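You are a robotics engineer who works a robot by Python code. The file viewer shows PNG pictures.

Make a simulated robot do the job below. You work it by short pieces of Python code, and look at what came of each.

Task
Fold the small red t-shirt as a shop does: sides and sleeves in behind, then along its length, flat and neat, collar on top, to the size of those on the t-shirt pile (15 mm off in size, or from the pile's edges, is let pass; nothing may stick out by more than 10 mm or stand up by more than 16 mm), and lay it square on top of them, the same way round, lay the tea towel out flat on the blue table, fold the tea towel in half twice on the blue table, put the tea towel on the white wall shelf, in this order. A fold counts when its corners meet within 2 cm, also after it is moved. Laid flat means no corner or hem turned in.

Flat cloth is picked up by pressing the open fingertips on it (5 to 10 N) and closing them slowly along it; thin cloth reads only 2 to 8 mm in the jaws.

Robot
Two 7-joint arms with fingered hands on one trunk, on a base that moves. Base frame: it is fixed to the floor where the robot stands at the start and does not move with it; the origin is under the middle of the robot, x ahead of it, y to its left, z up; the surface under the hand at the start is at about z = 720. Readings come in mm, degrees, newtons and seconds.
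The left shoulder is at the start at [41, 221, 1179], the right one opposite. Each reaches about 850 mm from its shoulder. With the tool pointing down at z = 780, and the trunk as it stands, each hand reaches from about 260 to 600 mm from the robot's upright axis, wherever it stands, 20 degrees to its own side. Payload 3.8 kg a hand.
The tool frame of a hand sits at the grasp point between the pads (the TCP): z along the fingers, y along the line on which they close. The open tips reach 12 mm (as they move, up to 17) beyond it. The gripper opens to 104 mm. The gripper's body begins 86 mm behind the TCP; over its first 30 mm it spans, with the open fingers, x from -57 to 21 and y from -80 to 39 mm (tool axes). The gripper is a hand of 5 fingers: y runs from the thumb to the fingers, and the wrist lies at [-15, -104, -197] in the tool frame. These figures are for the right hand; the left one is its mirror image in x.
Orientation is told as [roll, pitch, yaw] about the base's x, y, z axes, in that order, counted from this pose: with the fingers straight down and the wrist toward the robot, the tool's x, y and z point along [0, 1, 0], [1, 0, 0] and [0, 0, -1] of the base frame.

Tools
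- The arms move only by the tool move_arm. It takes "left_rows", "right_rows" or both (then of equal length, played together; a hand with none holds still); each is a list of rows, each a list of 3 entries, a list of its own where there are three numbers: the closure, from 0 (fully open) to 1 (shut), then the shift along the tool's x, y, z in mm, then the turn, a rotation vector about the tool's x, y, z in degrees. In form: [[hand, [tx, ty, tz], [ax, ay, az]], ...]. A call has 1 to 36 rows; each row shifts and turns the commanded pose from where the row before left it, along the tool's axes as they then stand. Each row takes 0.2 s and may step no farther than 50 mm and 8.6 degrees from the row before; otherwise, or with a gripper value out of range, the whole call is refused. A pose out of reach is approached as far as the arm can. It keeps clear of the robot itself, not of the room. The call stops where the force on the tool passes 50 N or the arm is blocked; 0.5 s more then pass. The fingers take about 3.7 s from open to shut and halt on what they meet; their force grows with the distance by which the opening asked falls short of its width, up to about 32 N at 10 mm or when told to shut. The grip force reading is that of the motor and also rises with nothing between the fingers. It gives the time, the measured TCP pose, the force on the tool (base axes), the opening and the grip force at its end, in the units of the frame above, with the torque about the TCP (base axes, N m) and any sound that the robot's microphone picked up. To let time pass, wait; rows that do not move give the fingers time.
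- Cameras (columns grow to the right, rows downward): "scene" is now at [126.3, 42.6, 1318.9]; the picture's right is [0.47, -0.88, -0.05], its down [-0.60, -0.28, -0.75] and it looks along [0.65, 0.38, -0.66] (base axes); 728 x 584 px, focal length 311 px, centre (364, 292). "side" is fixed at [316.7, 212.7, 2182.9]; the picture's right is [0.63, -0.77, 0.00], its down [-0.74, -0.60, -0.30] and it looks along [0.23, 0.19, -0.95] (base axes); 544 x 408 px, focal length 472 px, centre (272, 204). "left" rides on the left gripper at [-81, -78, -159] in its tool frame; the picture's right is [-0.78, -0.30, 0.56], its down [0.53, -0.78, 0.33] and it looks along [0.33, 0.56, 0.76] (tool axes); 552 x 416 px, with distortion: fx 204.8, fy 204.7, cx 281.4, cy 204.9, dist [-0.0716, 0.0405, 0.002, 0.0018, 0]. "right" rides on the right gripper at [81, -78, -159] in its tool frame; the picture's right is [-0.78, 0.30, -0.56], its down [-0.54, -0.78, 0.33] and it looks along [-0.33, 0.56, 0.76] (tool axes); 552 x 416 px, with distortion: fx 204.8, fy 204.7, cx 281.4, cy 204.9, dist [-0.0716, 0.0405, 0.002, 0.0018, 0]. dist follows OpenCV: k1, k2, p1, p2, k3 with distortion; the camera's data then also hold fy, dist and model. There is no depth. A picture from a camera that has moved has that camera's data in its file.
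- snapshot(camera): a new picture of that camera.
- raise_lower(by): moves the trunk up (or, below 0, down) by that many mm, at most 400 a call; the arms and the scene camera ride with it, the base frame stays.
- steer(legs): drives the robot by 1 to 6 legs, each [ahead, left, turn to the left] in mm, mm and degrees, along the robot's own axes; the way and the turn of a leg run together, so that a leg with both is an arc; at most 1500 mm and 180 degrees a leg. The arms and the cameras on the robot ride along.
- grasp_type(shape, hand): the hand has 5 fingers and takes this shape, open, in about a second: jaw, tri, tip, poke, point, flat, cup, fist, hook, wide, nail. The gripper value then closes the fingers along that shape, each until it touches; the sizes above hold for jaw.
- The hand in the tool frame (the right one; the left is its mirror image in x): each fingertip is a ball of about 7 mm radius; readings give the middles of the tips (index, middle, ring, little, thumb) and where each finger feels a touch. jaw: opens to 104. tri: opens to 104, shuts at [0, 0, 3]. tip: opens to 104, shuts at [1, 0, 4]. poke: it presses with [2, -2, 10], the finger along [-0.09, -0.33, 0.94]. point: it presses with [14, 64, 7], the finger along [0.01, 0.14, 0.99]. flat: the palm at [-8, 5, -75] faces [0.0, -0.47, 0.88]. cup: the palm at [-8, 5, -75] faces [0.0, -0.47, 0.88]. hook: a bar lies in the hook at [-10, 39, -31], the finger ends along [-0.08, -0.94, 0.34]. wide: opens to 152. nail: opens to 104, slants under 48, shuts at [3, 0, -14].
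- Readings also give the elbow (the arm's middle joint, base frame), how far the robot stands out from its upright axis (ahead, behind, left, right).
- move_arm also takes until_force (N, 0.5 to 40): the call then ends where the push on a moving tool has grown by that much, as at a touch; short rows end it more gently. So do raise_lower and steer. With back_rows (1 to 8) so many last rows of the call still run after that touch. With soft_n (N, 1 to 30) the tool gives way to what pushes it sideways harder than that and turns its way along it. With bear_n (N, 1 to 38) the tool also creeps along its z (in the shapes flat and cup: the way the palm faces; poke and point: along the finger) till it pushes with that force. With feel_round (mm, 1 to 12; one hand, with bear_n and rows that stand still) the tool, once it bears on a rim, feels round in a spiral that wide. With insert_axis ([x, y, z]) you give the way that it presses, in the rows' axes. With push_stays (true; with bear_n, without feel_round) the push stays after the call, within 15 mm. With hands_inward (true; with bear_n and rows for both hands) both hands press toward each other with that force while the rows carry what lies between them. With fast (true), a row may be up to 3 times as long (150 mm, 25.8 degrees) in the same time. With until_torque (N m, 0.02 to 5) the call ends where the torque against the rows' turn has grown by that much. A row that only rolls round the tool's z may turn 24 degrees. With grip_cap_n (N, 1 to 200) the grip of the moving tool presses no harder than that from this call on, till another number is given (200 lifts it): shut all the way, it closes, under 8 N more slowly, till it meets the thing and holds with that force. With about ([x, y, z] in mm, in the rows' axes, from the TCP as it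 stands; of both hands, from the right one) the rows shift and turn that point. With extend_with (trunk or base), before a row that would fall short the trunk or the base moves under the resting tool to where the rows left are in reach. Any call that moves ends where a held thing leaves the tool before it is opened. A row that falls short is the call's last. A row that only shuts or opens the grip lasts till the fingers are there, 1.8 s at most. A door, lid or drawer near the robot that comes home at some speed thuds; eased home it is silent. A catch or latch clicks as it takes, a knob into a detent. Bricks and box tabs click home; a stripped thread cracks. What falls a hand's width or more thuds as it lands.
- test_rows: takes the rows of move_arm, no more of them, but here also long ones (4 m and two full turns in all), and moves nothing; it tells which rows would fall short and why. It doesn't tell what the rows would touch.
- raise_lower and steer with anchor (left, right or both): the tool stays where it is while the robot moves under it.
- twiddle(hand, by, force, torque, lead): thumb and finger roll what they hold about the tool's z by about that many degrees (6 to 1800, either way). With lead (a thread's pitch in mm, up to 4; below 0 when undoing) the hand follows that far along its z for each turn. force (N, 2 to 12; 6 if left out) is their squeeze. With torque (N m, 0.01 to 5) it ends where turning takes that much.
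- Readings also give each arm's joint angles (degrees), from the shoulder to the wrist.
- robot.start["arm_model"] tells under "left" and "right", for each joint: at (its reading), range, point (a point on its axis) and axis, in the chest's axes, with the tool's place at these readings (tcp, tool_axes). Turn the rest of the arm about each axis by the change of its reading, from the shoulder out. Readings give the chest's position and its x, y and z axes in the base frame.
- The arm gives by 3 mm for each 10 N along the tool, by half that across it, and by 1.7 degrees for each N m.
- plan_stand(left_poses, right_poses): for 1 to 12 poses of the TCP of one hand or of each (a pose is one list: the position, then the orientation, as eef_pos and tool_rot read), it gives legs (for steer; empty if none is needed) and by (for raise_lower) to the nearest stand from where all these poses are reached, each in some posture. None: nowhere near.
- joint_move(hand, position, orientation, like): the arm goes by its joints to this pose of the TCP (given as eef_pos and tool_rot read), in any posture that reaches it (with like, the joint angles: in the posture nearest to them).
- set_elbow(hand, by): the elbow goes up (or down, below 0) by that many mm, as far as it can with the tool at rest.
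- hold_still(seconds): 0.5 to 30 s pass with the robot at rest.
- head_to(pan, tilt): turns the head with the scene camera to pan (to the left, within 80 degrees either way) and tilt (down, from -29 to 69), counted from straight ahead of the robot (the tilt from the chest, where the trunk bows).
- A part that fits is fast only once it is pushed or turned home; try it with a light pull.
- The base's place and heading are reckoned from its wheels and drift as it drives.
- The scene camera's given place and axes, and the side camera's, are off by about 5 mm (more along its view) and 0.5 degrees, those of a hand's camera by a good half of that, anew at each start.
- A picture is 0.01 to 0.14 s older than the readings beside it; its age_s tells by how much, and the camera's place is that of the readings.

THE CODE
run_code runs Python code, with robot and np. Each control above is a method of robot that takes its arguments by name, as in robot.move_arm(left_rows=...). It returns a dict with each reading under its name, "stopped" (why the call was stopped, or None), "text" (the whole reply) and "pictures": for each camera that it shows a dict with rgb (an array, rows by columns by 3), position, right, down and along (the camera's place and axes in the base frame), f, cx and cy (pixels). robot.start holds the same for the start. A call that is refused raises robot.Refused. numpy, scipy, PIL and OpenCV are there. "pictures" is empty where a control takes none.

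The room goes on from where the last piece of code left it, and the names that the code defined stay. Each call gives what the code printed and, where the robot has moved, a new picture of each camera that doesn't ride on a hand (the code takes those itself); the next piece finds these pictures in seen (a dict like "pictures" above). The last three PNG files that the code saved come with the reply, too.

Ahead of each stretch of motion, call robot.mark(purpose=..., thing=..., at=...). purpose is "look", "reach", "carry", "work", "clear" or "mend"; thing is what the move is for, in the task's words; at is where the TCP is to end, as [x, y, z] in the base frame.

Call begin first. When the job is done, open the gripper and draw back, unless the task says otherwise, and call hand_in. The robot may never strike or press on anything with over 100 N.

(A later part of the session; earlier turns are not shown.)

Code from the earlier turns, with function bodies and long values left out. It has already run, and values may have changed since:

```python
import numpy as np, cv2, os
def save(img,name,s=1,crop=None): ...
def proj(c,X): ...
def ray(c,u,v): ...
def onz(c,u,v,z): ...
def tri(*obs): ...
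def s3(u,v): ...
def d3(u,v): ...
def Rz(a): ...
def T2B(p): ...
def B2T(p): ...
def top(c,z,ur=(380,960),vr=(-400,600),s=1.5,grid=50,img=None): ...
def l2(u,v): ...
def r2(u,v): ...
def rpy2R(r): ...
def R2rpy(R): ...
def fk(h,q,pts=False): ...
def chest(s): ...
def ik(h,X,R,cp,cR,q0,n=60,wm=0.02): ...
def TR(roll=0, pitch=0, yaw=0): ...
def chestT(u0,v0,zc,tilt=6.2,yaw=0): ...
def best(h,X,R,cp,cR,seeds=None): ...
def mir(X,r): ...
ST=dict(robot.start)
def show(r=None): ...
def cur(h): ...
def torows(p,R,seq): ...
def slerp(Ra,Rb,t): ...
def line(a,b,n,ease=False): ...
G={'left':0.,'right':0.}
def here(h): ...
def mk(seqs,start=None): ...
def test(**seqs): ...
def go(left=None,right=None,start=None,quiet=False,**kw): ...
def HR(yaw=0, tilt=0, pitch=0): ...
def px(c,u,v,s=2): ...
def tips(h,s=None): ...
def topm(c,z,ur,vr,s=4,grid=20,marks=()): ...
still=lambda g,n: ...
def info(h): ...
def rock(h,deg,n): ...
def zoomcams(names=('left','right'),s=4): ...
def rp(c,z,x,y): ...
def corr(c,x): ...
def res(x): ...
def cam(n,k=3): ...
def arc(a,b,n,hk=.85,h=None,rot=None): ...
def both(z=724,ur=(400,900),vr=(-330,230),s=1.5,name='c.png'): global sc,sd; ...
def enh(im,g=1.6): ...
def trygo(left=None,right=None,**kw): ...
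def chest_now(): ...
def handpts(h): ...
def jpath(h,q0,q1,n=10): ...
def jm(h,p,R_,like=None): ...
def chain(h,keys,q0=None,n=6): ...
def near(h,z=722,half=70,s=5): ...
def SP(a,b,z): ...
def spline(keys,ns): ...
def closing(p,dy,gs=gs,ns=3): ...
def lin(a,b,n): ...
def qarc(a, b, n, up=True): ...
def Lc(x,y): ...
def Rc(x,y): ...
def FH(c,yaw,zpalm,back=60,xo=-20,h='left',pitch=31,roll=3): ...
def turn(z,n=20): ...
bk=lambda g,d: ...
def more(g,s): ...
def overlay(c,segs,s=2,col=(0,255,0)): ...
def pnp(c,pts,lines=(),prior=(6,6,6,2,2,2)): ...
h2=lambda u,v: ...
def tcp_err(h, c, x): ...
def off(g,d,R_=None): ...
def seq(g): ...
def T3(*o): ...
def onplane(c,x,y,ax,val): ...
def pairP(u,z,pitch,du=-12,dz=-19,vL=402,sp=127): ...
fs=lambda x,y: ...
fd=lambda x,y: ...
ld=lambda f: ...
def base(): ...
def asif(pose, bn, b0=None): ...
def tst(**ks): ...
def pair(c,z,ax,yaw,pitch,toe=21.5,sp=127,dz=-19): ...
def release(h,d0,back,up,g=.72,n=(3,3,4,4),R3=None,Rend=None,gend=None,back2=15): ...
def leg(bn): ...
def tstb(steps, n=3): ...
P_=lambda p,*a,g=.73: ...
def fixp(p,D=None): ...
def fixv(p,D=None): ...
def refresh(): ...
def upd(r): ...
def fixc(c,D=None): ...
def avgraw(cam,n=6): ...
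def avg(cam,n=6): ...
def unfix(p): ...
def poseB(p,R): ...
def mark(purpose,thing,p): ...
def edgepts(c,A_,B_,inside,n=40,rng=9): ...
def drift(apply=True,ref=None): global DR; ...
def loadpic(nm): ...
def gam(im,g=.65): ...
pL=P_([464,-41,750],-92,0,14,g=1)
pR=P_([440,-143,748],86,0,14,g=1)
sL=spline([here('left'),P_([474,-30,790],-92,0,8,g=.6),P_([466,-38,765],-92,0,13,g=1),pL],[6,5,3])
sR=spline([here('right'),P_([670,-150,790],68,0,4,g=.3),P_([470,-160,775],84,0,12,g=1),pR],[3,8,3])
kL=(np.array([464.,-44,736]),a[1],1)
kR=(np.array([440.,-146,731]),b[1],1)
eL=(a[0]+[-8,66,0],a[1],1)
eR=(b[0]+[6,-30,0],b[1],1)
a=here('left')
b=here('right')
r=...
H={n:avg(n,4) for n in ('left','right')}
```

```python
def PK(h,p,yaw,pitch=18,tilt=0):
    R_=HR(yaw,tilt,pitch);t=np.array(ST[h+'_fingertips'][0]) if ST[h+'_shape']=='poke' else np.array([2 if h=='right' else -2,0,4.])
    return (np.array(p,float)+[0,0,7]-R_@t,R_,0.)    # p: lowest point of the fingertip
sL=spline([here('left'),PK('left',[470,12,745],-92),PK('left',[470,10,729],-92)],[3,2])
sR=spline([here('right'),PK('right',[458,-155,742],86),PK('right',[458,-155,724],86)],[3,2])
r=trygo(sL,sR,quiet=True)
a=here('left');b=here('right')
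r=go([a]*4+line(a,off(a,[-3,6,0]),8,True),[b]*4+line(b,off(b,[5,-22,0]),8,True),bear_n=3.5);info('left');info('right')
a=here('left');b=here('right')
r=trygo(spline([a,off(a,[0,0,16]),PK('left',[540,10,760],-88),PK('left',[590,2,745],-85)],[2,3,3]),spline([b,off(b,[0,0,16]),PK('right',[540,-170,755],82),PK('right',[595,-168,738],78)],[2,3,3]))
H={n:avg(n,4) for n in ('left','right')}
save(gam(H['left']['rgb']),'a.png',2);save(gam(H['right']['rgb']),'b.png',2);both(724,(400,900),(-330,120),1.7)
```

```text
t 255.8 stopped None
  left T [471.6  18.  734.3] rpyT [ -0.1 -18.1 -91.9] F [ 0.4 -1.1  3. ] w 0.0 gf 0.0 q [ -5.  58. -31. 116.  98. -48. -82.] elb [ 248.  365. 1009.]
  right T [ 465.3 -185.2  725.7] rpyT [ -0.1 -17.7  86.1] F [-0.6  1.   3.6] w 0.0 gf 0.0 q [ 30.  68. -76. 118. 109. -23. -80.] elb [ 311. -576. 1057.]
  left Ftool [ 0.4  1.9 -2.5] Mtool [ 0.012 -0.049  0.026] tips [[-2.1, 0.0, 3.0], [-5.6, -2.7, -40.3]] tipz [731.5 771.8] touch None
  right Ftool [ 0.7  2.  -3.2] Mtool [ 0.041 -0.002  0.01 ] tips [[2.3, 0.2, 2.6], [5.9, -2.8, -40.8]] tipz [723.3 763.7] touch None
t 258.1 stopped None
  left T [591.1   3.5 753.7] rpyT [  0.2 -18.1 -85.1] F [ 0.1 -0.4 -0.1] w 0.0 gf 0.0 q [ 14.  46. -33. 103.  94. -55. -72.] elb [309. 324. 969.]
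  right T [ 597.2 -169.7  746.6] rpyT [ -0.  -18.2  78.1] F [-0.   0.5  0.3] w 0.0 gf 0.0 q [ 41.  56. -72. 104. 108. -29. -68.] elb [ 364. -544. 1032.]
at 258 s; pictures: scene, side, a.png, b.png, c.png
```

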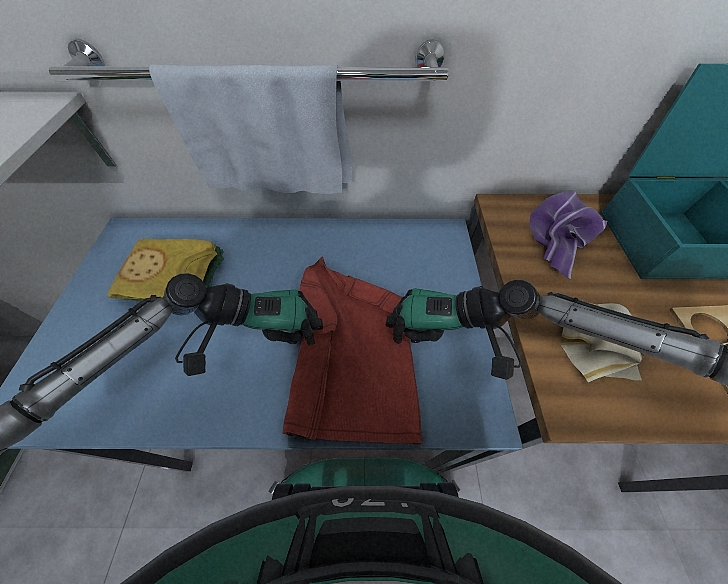

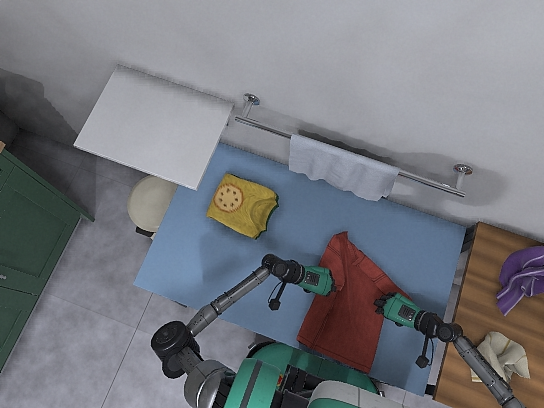

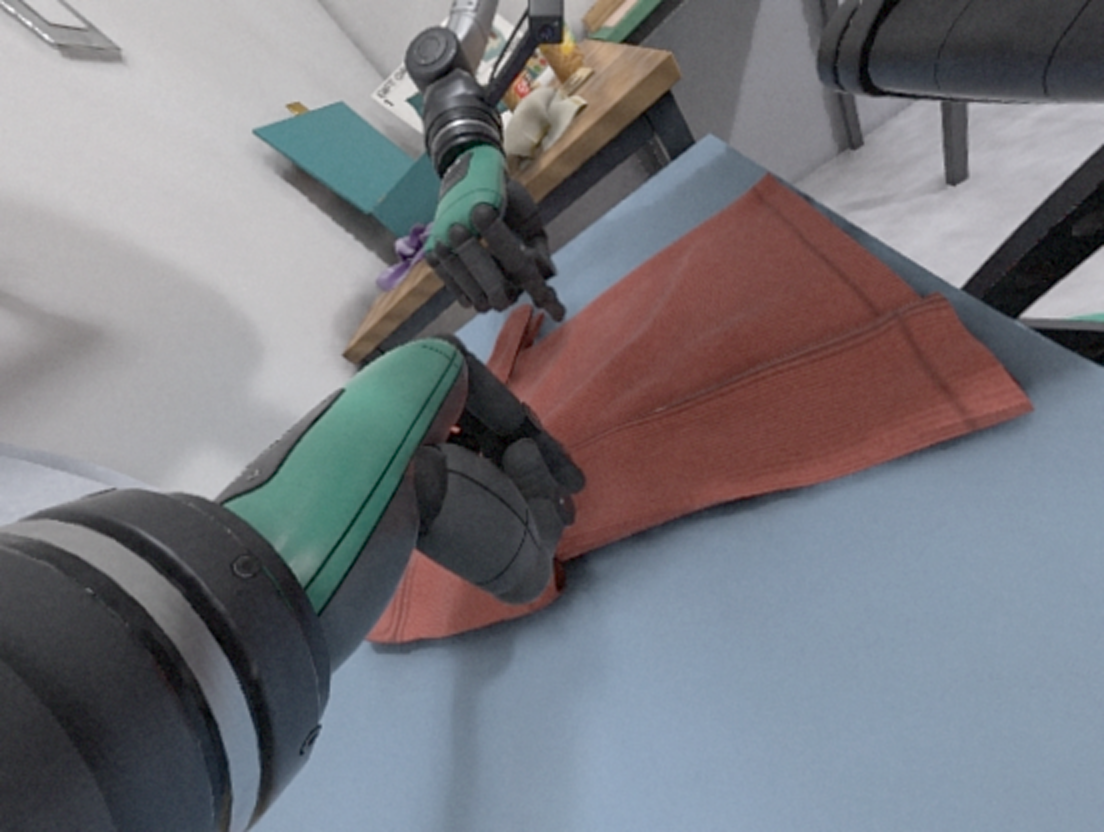

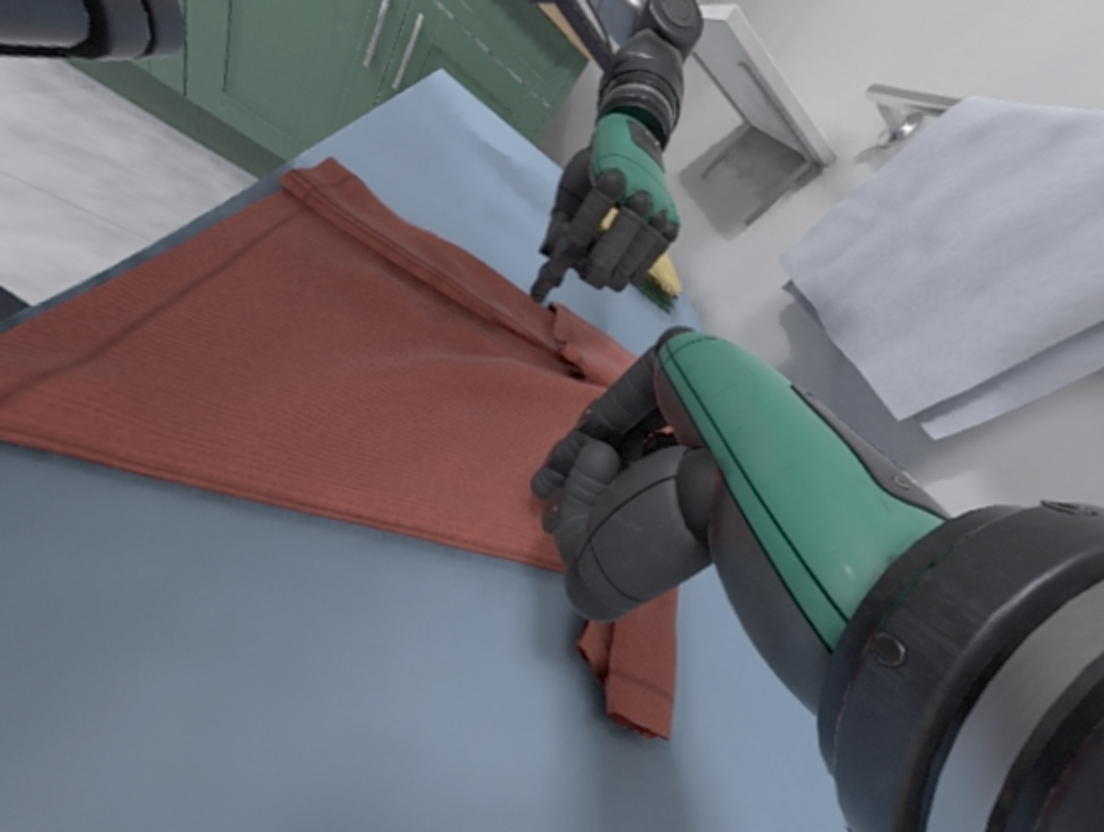

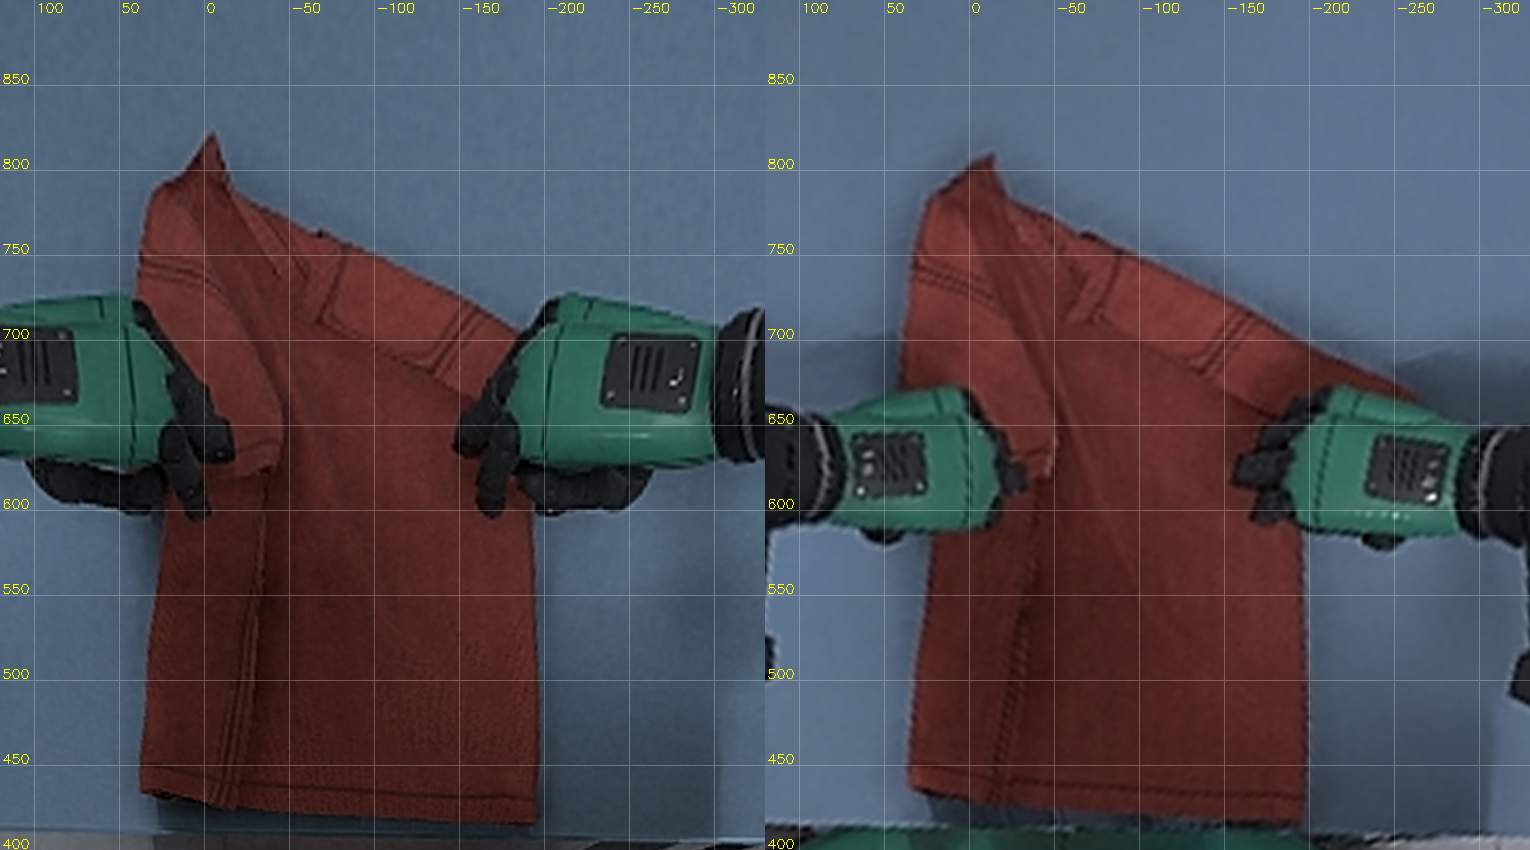

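```python
s0=PK('right',[717,-72,728],55);s1=PK('right',[815,-120,722],50)
print(tst(right=[s0,s1]))
r=trygo(spline([here('left'),PK('left',[588,2,738],-85),PK('left',[588,2,728],-85)],[5,4]),spline([here('right'),PK('right',[690,-95,758],60),PK('right',[715,-73,742],55)],[6,3]),quiet=True)
a=here('left');r=go(left=[a]*3+line(a,off(a,[0,7,0]),3)+[off(a,[0,7,0])]*2,bear_n=5);info('left')
H={n:avg(n,4) for n in ('left','right')}
save(enh(topm(H['right'],728,(660,830),(-200,20),4,20,marks=tips('right')[[0]])),'b.png')
```

```text
every row is in reach
t 262.5 stopped None
  left T [591.3   9.3 734.2] rpyT [  0. -18. -85.] F [ 0.4 -1.7  4.8] w 0.0 gf 0.1 q [ 13.  44. -34.  99.  95. -55. -76.] elb [308. 318. 965.]
  right T [716.5 -74.8 751.1] rpyT [  0.4 -18.   54.7] F [-0.2  0.5 -0.2] w 0.0 gf 0.0 q [ 48.  34. -74.  89.  55. -23.  -4.] elb [ 430. -456.  994.]
  left Ftool [ 0.2  3.1 -4. ] Mtool [ 0.021 -0.05   0.005] tips [[-2.9, -1.0, 1.7], [-5.6, -2.7, -40.3]] tipz [732.3 771.7] touch None
at 263 s; pictures: scene, side, b.png
```

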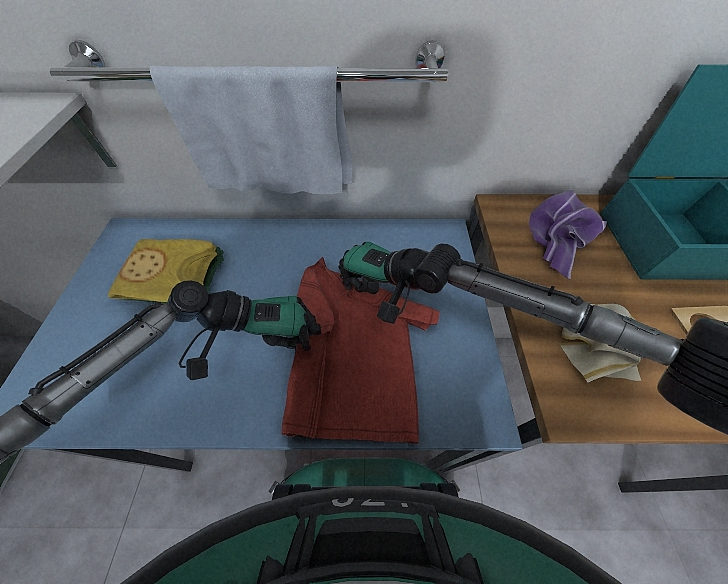

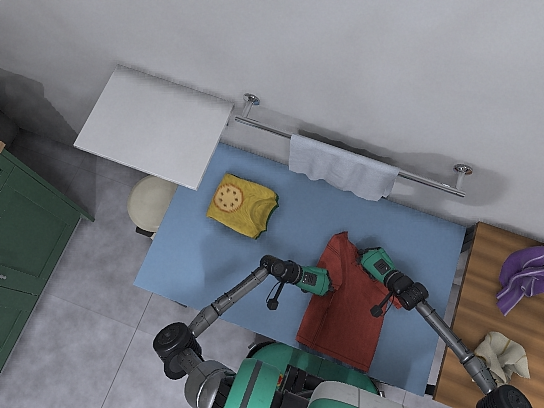

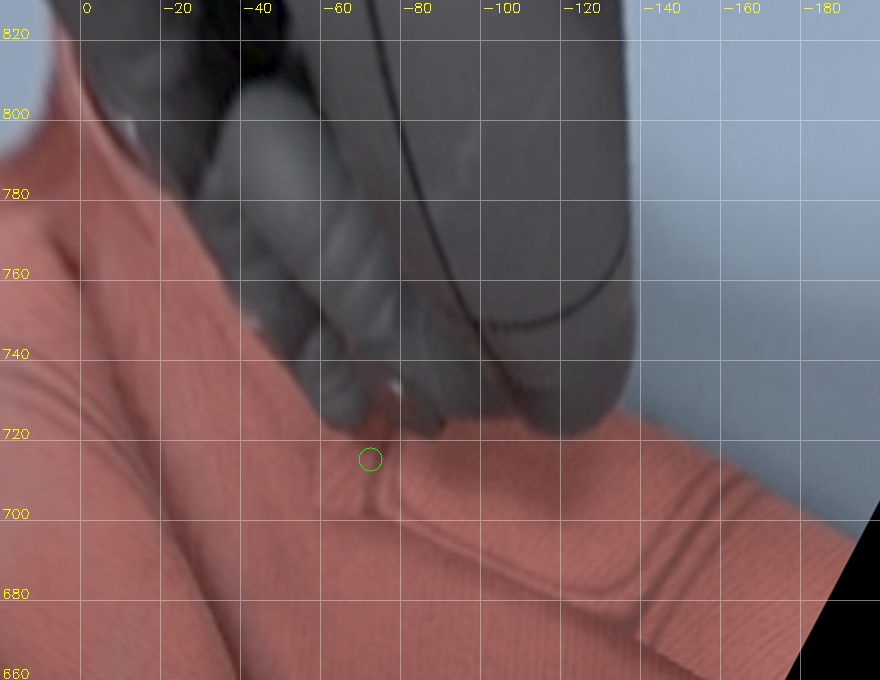

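```python
s0=PK('right',[708,-78,724],55)
r=go(right=lin(here('right'),s0,2),quiet=True)
b=here('right');e=PK('right',[0,0,0],50);e=(np.r_[b[0][:2]+[104,-46],b[0][2]-2],e[1],0.)
r=go(right=[b]*3+line(b,e,18,True),bear_n=2.5);info('right');info('left')
H={n:avg(n,4) for n in ('left','right')}
save(gam(H['left']['rgb']),'a.png',2);save(gam(H['right']['rgb']),'b.png',2);both(724,(400,900),(-330,120),1.7)
```

```text
t 268.6 stopped None
  left T [590.9  10.  734.1] rpyT [  0.  -17.9 -85. ] F [ 0.1 -1.4  4.1] w 0.0 gf 0.0 q [ 13.  45. -34.  99.  95. -55. -76.] elb [308. 319. 965.]
  right T [ 813.6 -127.1  728. ] rpyT [ -0.  -18.   50.3] F [-0.2  0.7  0.2] w 0.0 gf 0.0 q [ 55.  26. -73.  63.  93. -20. -42.] elb [ 463. -420. 1005.]
  right Ftool [ 0.6  0.5 -0.1] Mtool [ 0.074 -0.069  0.02 ] tips [[2.3, 0.2, 2.6], [5.9, -2.8, -40.8]] tipz [725.6 765.9] touch None
  left Ftool [ 0.   2.6 -3.5] Mtool [ 0.043 -0.053  0.014] tips [[-3.3, -6.7, 0.3], [-5.6, -3.6, -41.2]] tipz [731.8 772.2] touch None
at 269 s; pictures: scene, side, a.png, b.png, c.png
```

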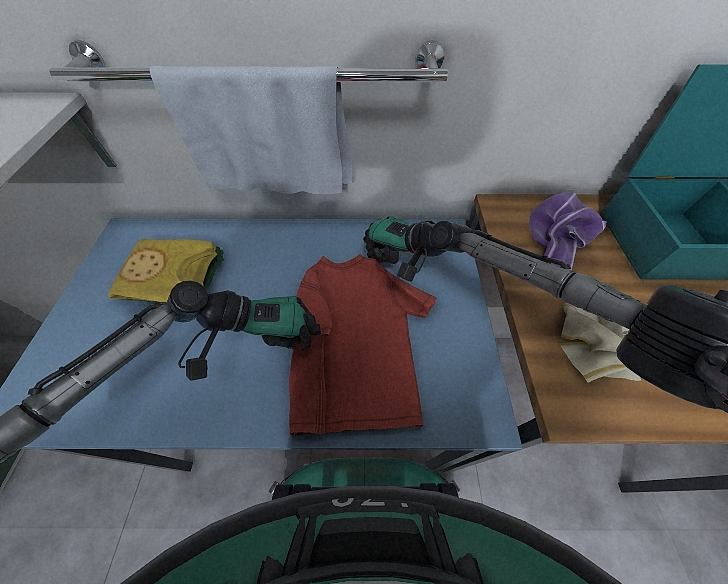

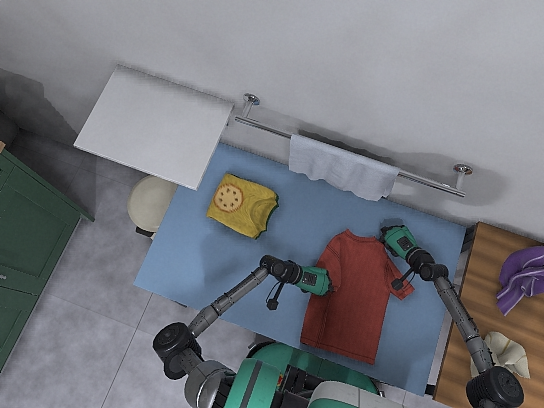

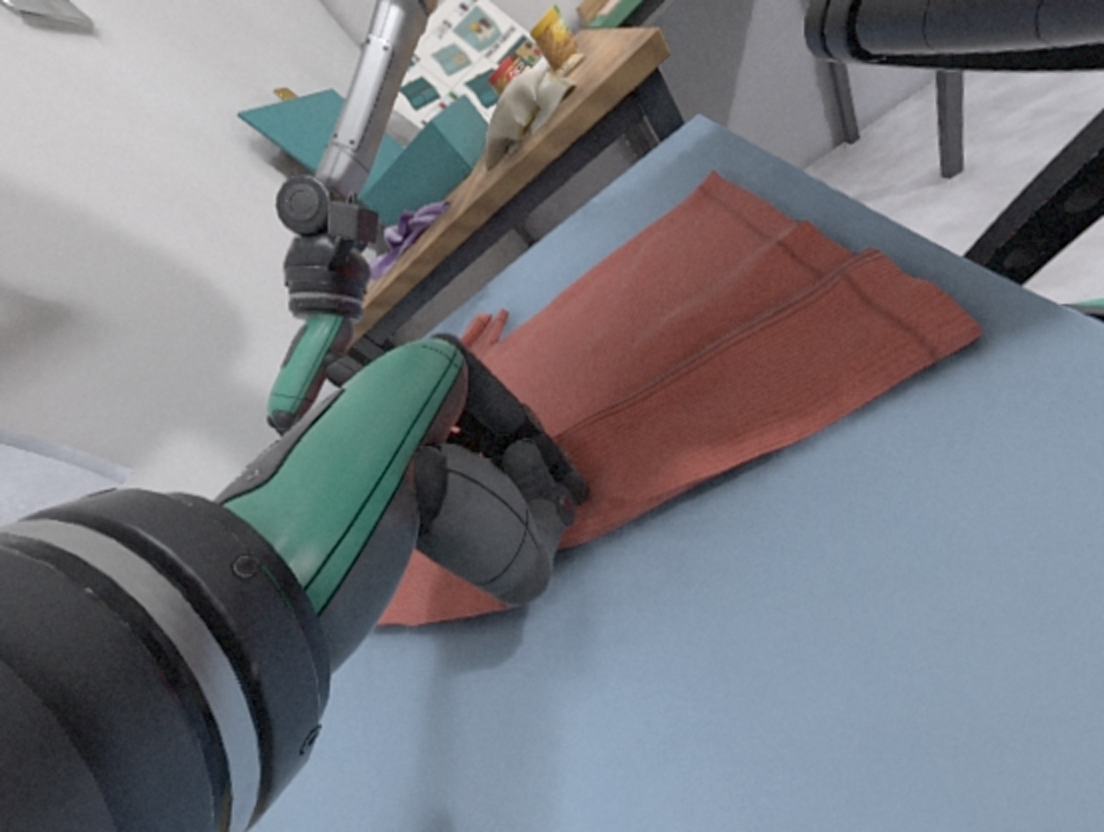

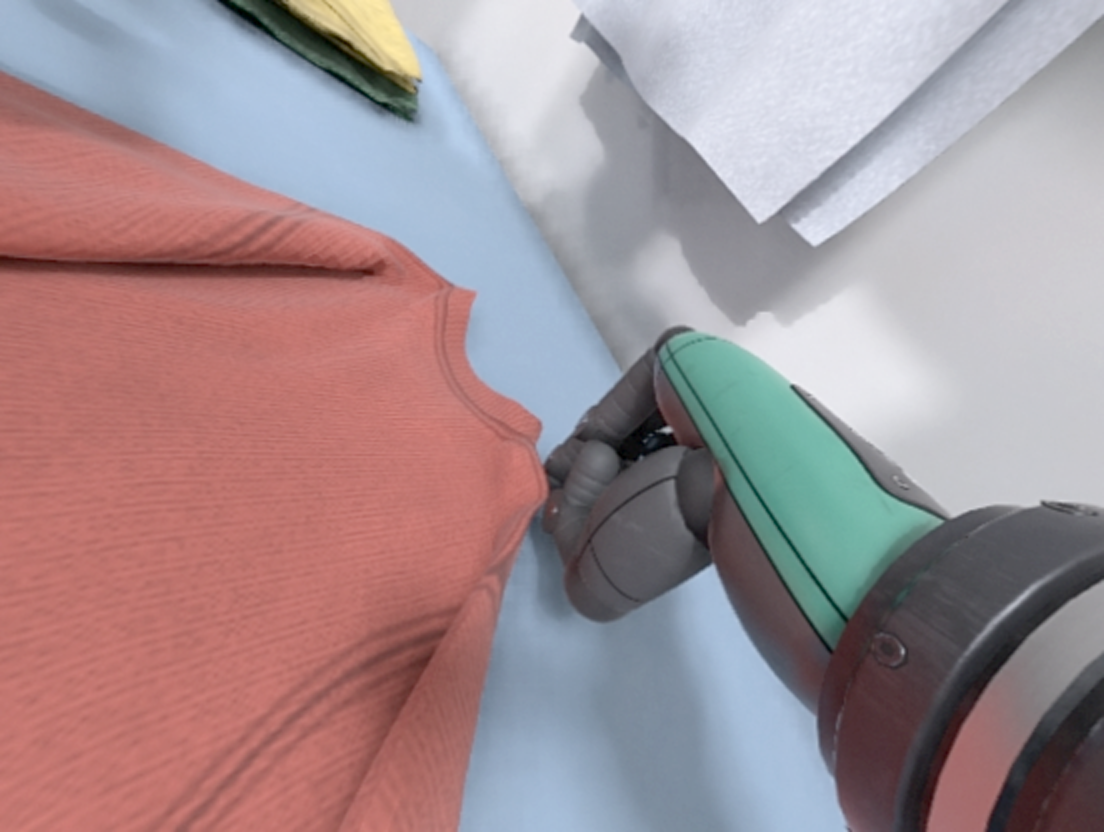

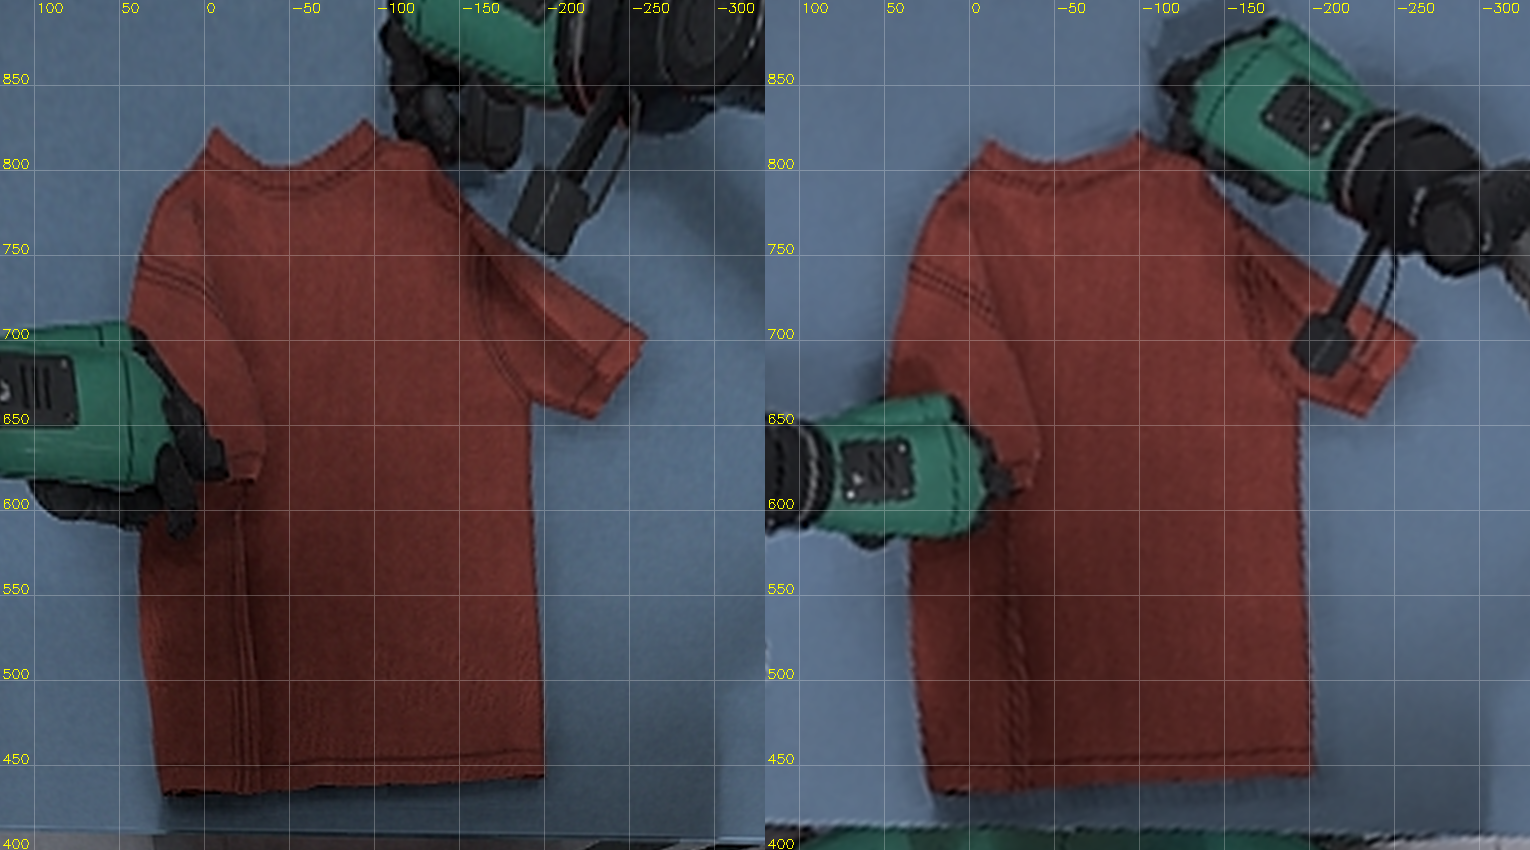

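```python
b=here('right')
sR=spline([b,off(b,[0,0,16]),PK('right',[750,-185,756],52),PK('right',[700,-221,738],55),PK('right',[699,-222,723],55)],[2,3,3,2])
r=trygo(right=sR,quiet=True)
b=here('right');e=off(b,[42,-58,-1])
r=go(right=[b]*3+line(b,e,12,True),bear_n=2.5,quiet=True);info('right');info('left')
b=here('right')
r=trygo(right=spline([b,off(b,[2,-3,18]),off(b,[-5,-5,50])],[2,3]))
H={n:avg(n,4) for n in ('left','right')}
save(gam(H['right']['rgb']),'b.png',2);both(724,(400,900),(-330,120),1.7)
```

```text
right Ftool [ 1.3  2.  -2.6] Mtool [-0.07  -0.     0.031] tips [[2.0, 1.4, 3.1], [5.9, -2.8, -40.8]] tipz [723.  763.4] touch [[4.1, 3.0, 10.4], None, None, None, None]
  left Ftool [ 0.2  2.6 -3.8] Mtool [ 0.088 -0.058  0.023] tips [[-3.0, -6.1, 0.0], [-5.6, -3.6, -41.2]] tipz [732.3 772.3] touch None
t 276.1 stopped None
  left T [590.9  10.1 734.2] rpyT [  0.  -17.9 -85. ] F [ 0.4 -1.1  4.6] w 0.0 gf 0.1 q [ 13.  44. -34.  99.  95. -55. -76.] elb [308. 319. 965.]
  right T [ 737.  -286.4  773.8] rpyT [  0.  -18.2  54.6] F [-0.   0.2 -0.1] w 0.0 gf 0.0 q [ 42.  56. -59.  88. 111. -30. -61.] elb [ 369. -544. 1039.]
at 276 s; pictures: scene, side, b.png, c.png
```

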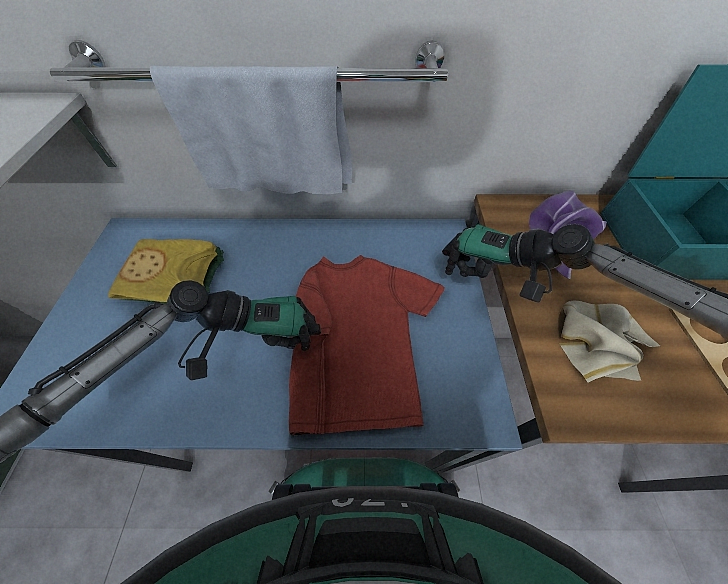

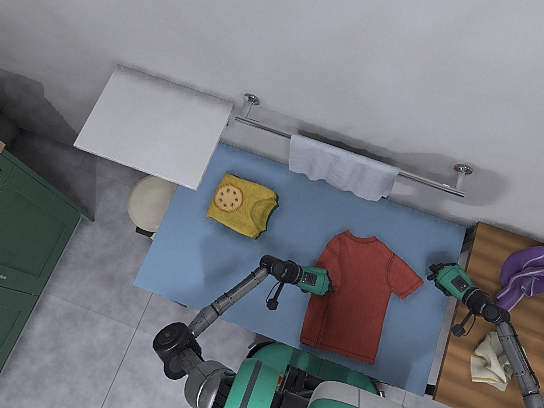

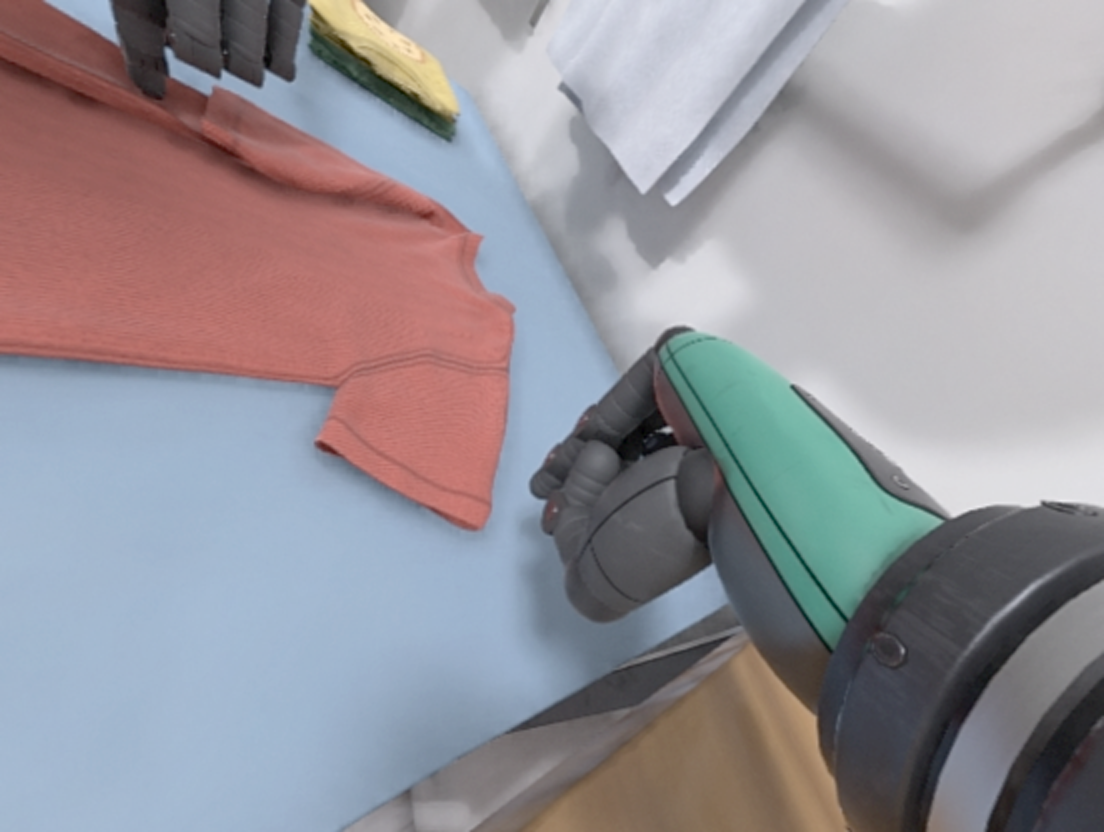

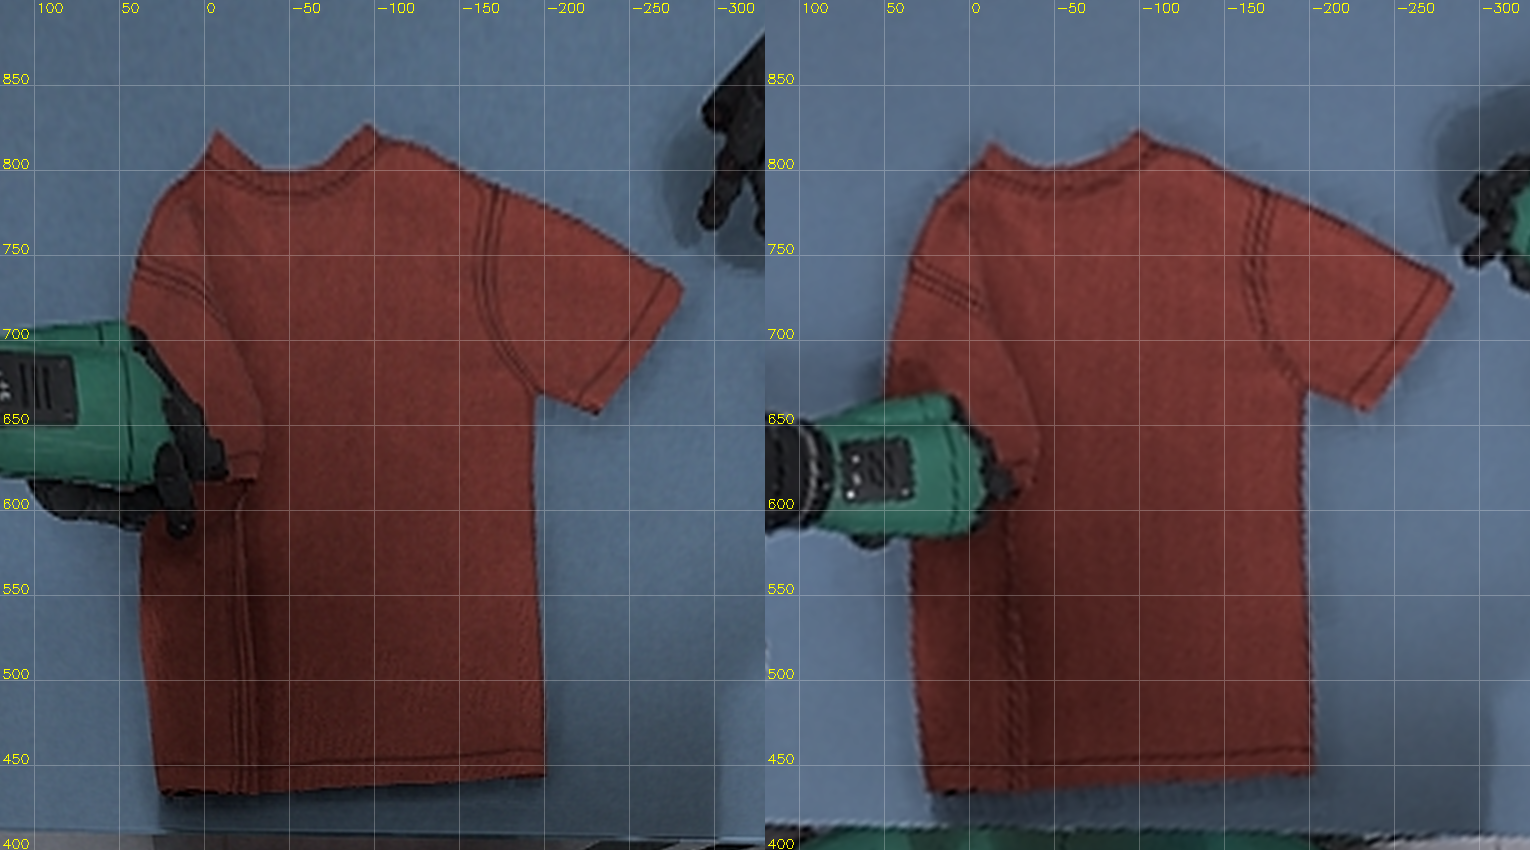

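```python
tp=tips('left')[0]-[0,0,7]
for pl,pr,yr in [(30,30,75),(36,34,80),(40,38,85),(45,42,85)]:
    a=here('left');R_=HR(-85,0,pl);kL=(tips('left')[0]-R_@np.array(ST['left_fingertips'][0]),R_,0)
    ks=[PK('right',[650,-60,765],yr,pr),PK('right',[638,-22,728],yr,pr),PK('right',[670,-78,724],yr-5,pr-6),PK('right',[720,-114,722],yr-12,pr-12)]
    print(pl,pr,yr,tst(left=[kL]*4,right=ks)[:200])
save(gam(H['right']['rgb']),'b.png',5,(0,0,260,150))
```

```text
30 30 75 every row is in reach
36 34 80 every row is in reach
40 38 85 every row is in reach
45 42 85 every row is in reach
at 276 s; pictures: scene, side, b.png
```

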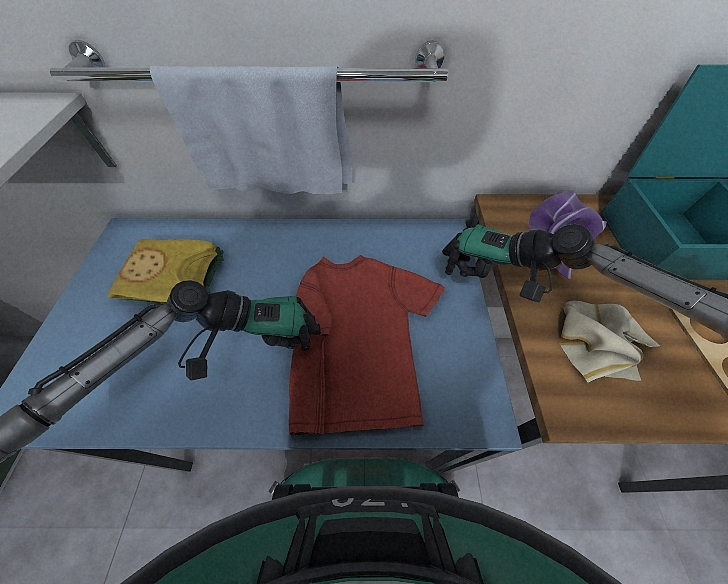

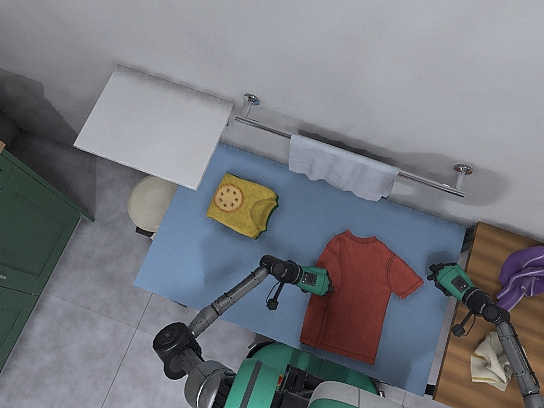

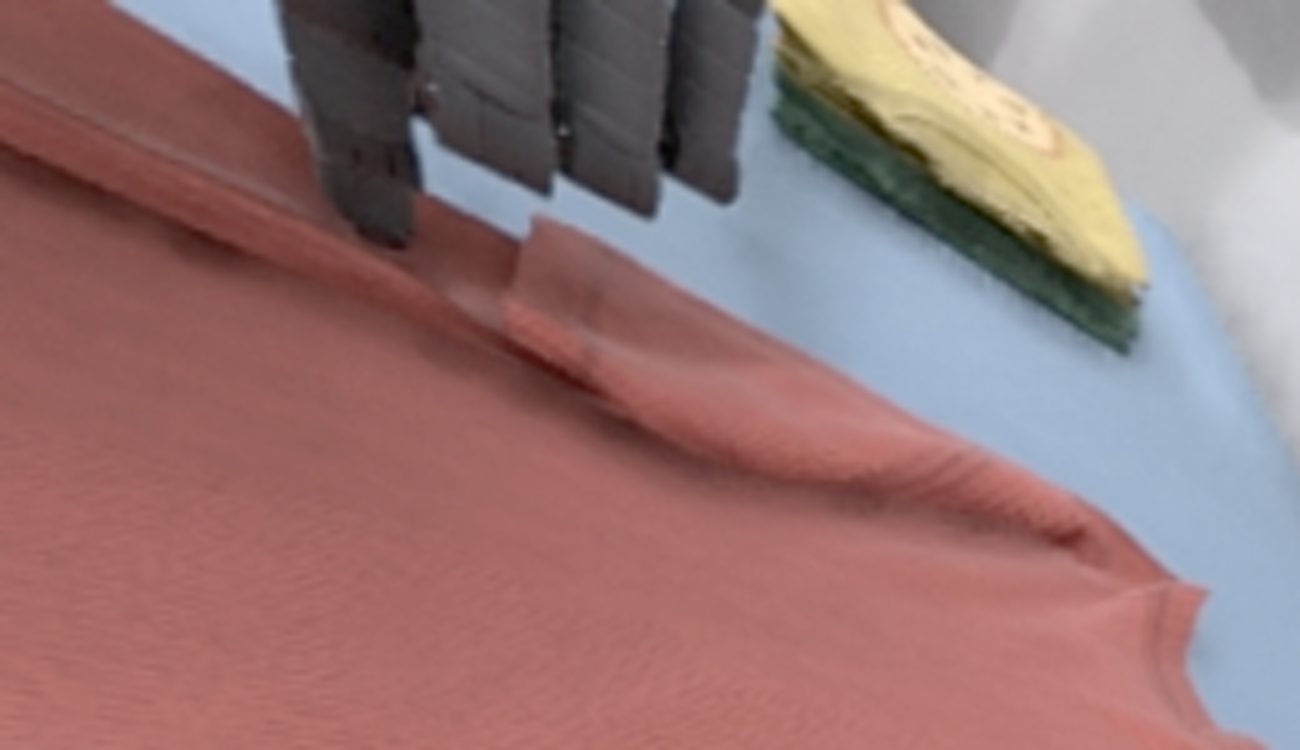

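```python
a=here('left');tl=np.array(ST['left_fingertips'][0]);t0=tips('left')[0]
sL=[(t0-HR(-85,0,p)@tl+[0,0,-.5],HR(-85,0,p),0.) for p in np.linspace(18,37,11)[1:]]
sR=spline([here('right'),PK('right',[665,-90,768],74,32),PK('right',[639,-27,745],80,34)],[6,4])
r=trygo(sL,sR);info('left')
H={n:avg(n,4) for n in ('left','right')}
save(gam(H['right']['rgb']),'a.png',4,(170,130,400,320));save(enh(topm(H['right'],730,(580,750),(-120,60),4,20,marks=tips('right')[[0]])),'b.png')
```

```text
t 279.3 stopped None
  left T [590.9  11.7 735. ] rpyT [ -0.1 -36.8 -85.2] F [ 0.3 -1.3  3.9] w 0.0 gf 0.1 q [   8.   37.  -24.   87.  115.  -64. -100.] elb [290. 294. 942.]
  right T [642.6 -29.1 753.9] rpyT [  0.2 -33.9  80.1] F [-0.2  0.5  0.2] w 0.0 gf 0.1 q [ 35.  29. -61.  84. 115. -34. -84.] elb [ 390. -438.  953.]
  left Ftool [ 0.2  3.4 -2.4] Mtool [ 0.088 -0.051  0.024] tips [[-4.0, -7.1, 0.5], [-5.6, -3.6, -41.2]] tipz [730.4 765.8] touch None
at 279 s; pictures: scene, side, a.png, b.png
```

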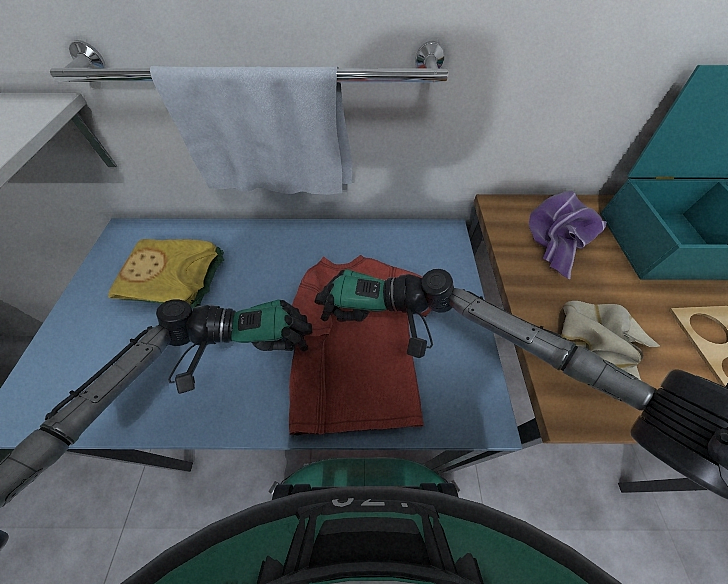

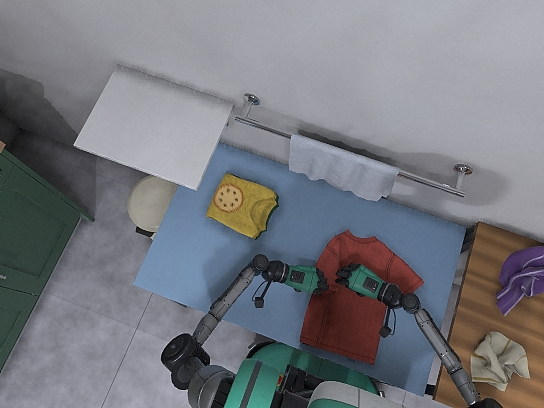

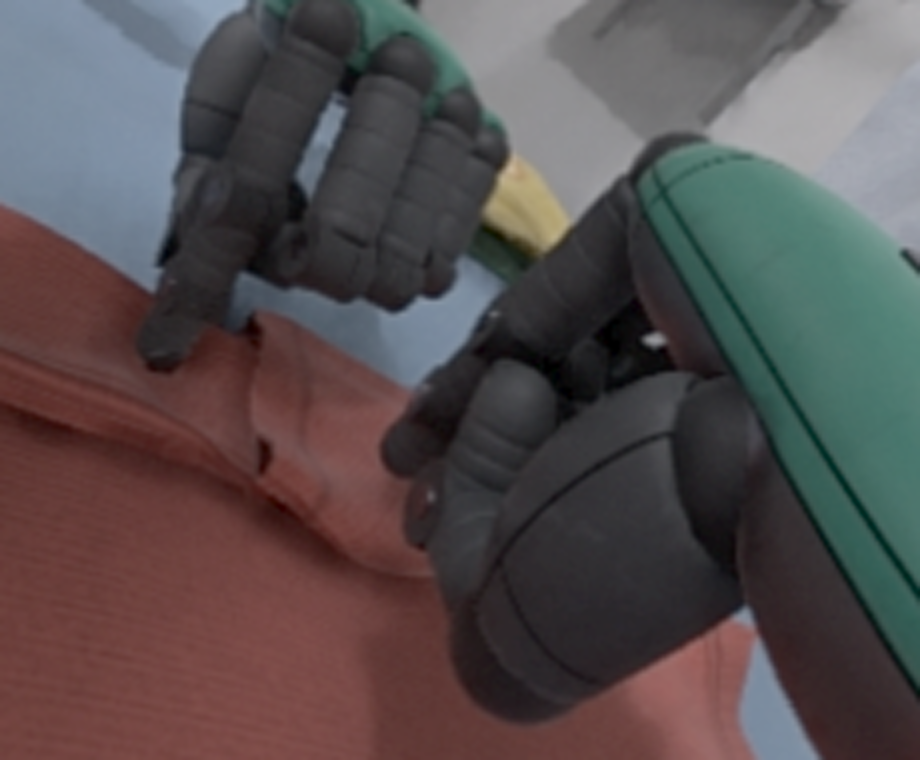

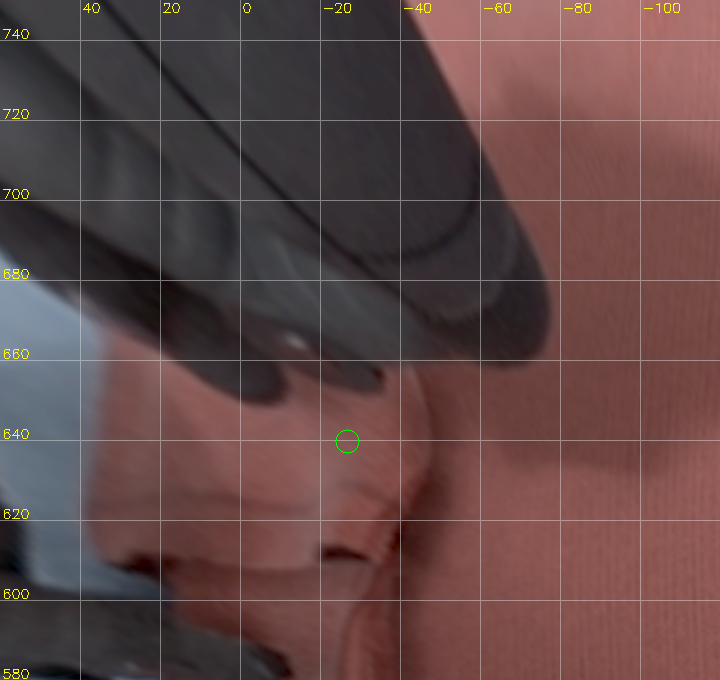

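```python
s0=PK('right',[634,-33,724],80,34)
r=go(right=lin(here('right'),s0,3),quiet=True)
b=here('right');z0=tips('right')[0][2]-7
ks=[b,PK('right',[660,-78,z0-1],76,29),PK('right',[712,-119,z0-2],68,22)]
r=go(right=[b]*3+spline(ks,[9,9]),bear_n=2.5);info('right');info('left')
H={n:avg(n,4) for n in ('left','right')}
save(gam(H['left']['rgb']),'a.png',2);save(gam(H['right']['rgb']),'b.png',2);both(724,(400,900),(-330,120),1.7)
```

```text
t 285.0 stopped None
  left T [591.3  11.6 734.7] rpyT [  0.  -36.9 -85.2] F [ 1.3 -1.3  3. ] w 0.0 gf 0.0 q [   8.   37.  -24.   86.  115.  -64. -100.] elb [290. 293. 942.]
  right T [ 716.6 -119.4  727.1] rpyT [ -0.2 -22.1  68. ] F [-1.5  1.6  3.3] w 0.0 gf 0.2 q [ 41.  34. -62.  78. 104. -31. -68.] elb [ 410. -459.  979.]
  right Ftool [ 1.9  2.1 -2.7] Mtool [ 0.07  -0.027  0.032] tips [[3.0, -2.1, 1.9], [5.9, -2.8, -40.8]] tipz [724.5 763.8] touch None
  left Ftool [ 1.2  2.9 -1.5] Mtool [ 0.093 -0.076  0.043] tips [[-2.8, -3.1, 2.4], [-5.6, -4.4, -41.6]] tipz [730.9 765.3] touch None
at 285 s; pictures: scene, side, a.png, b.png, c.png
```

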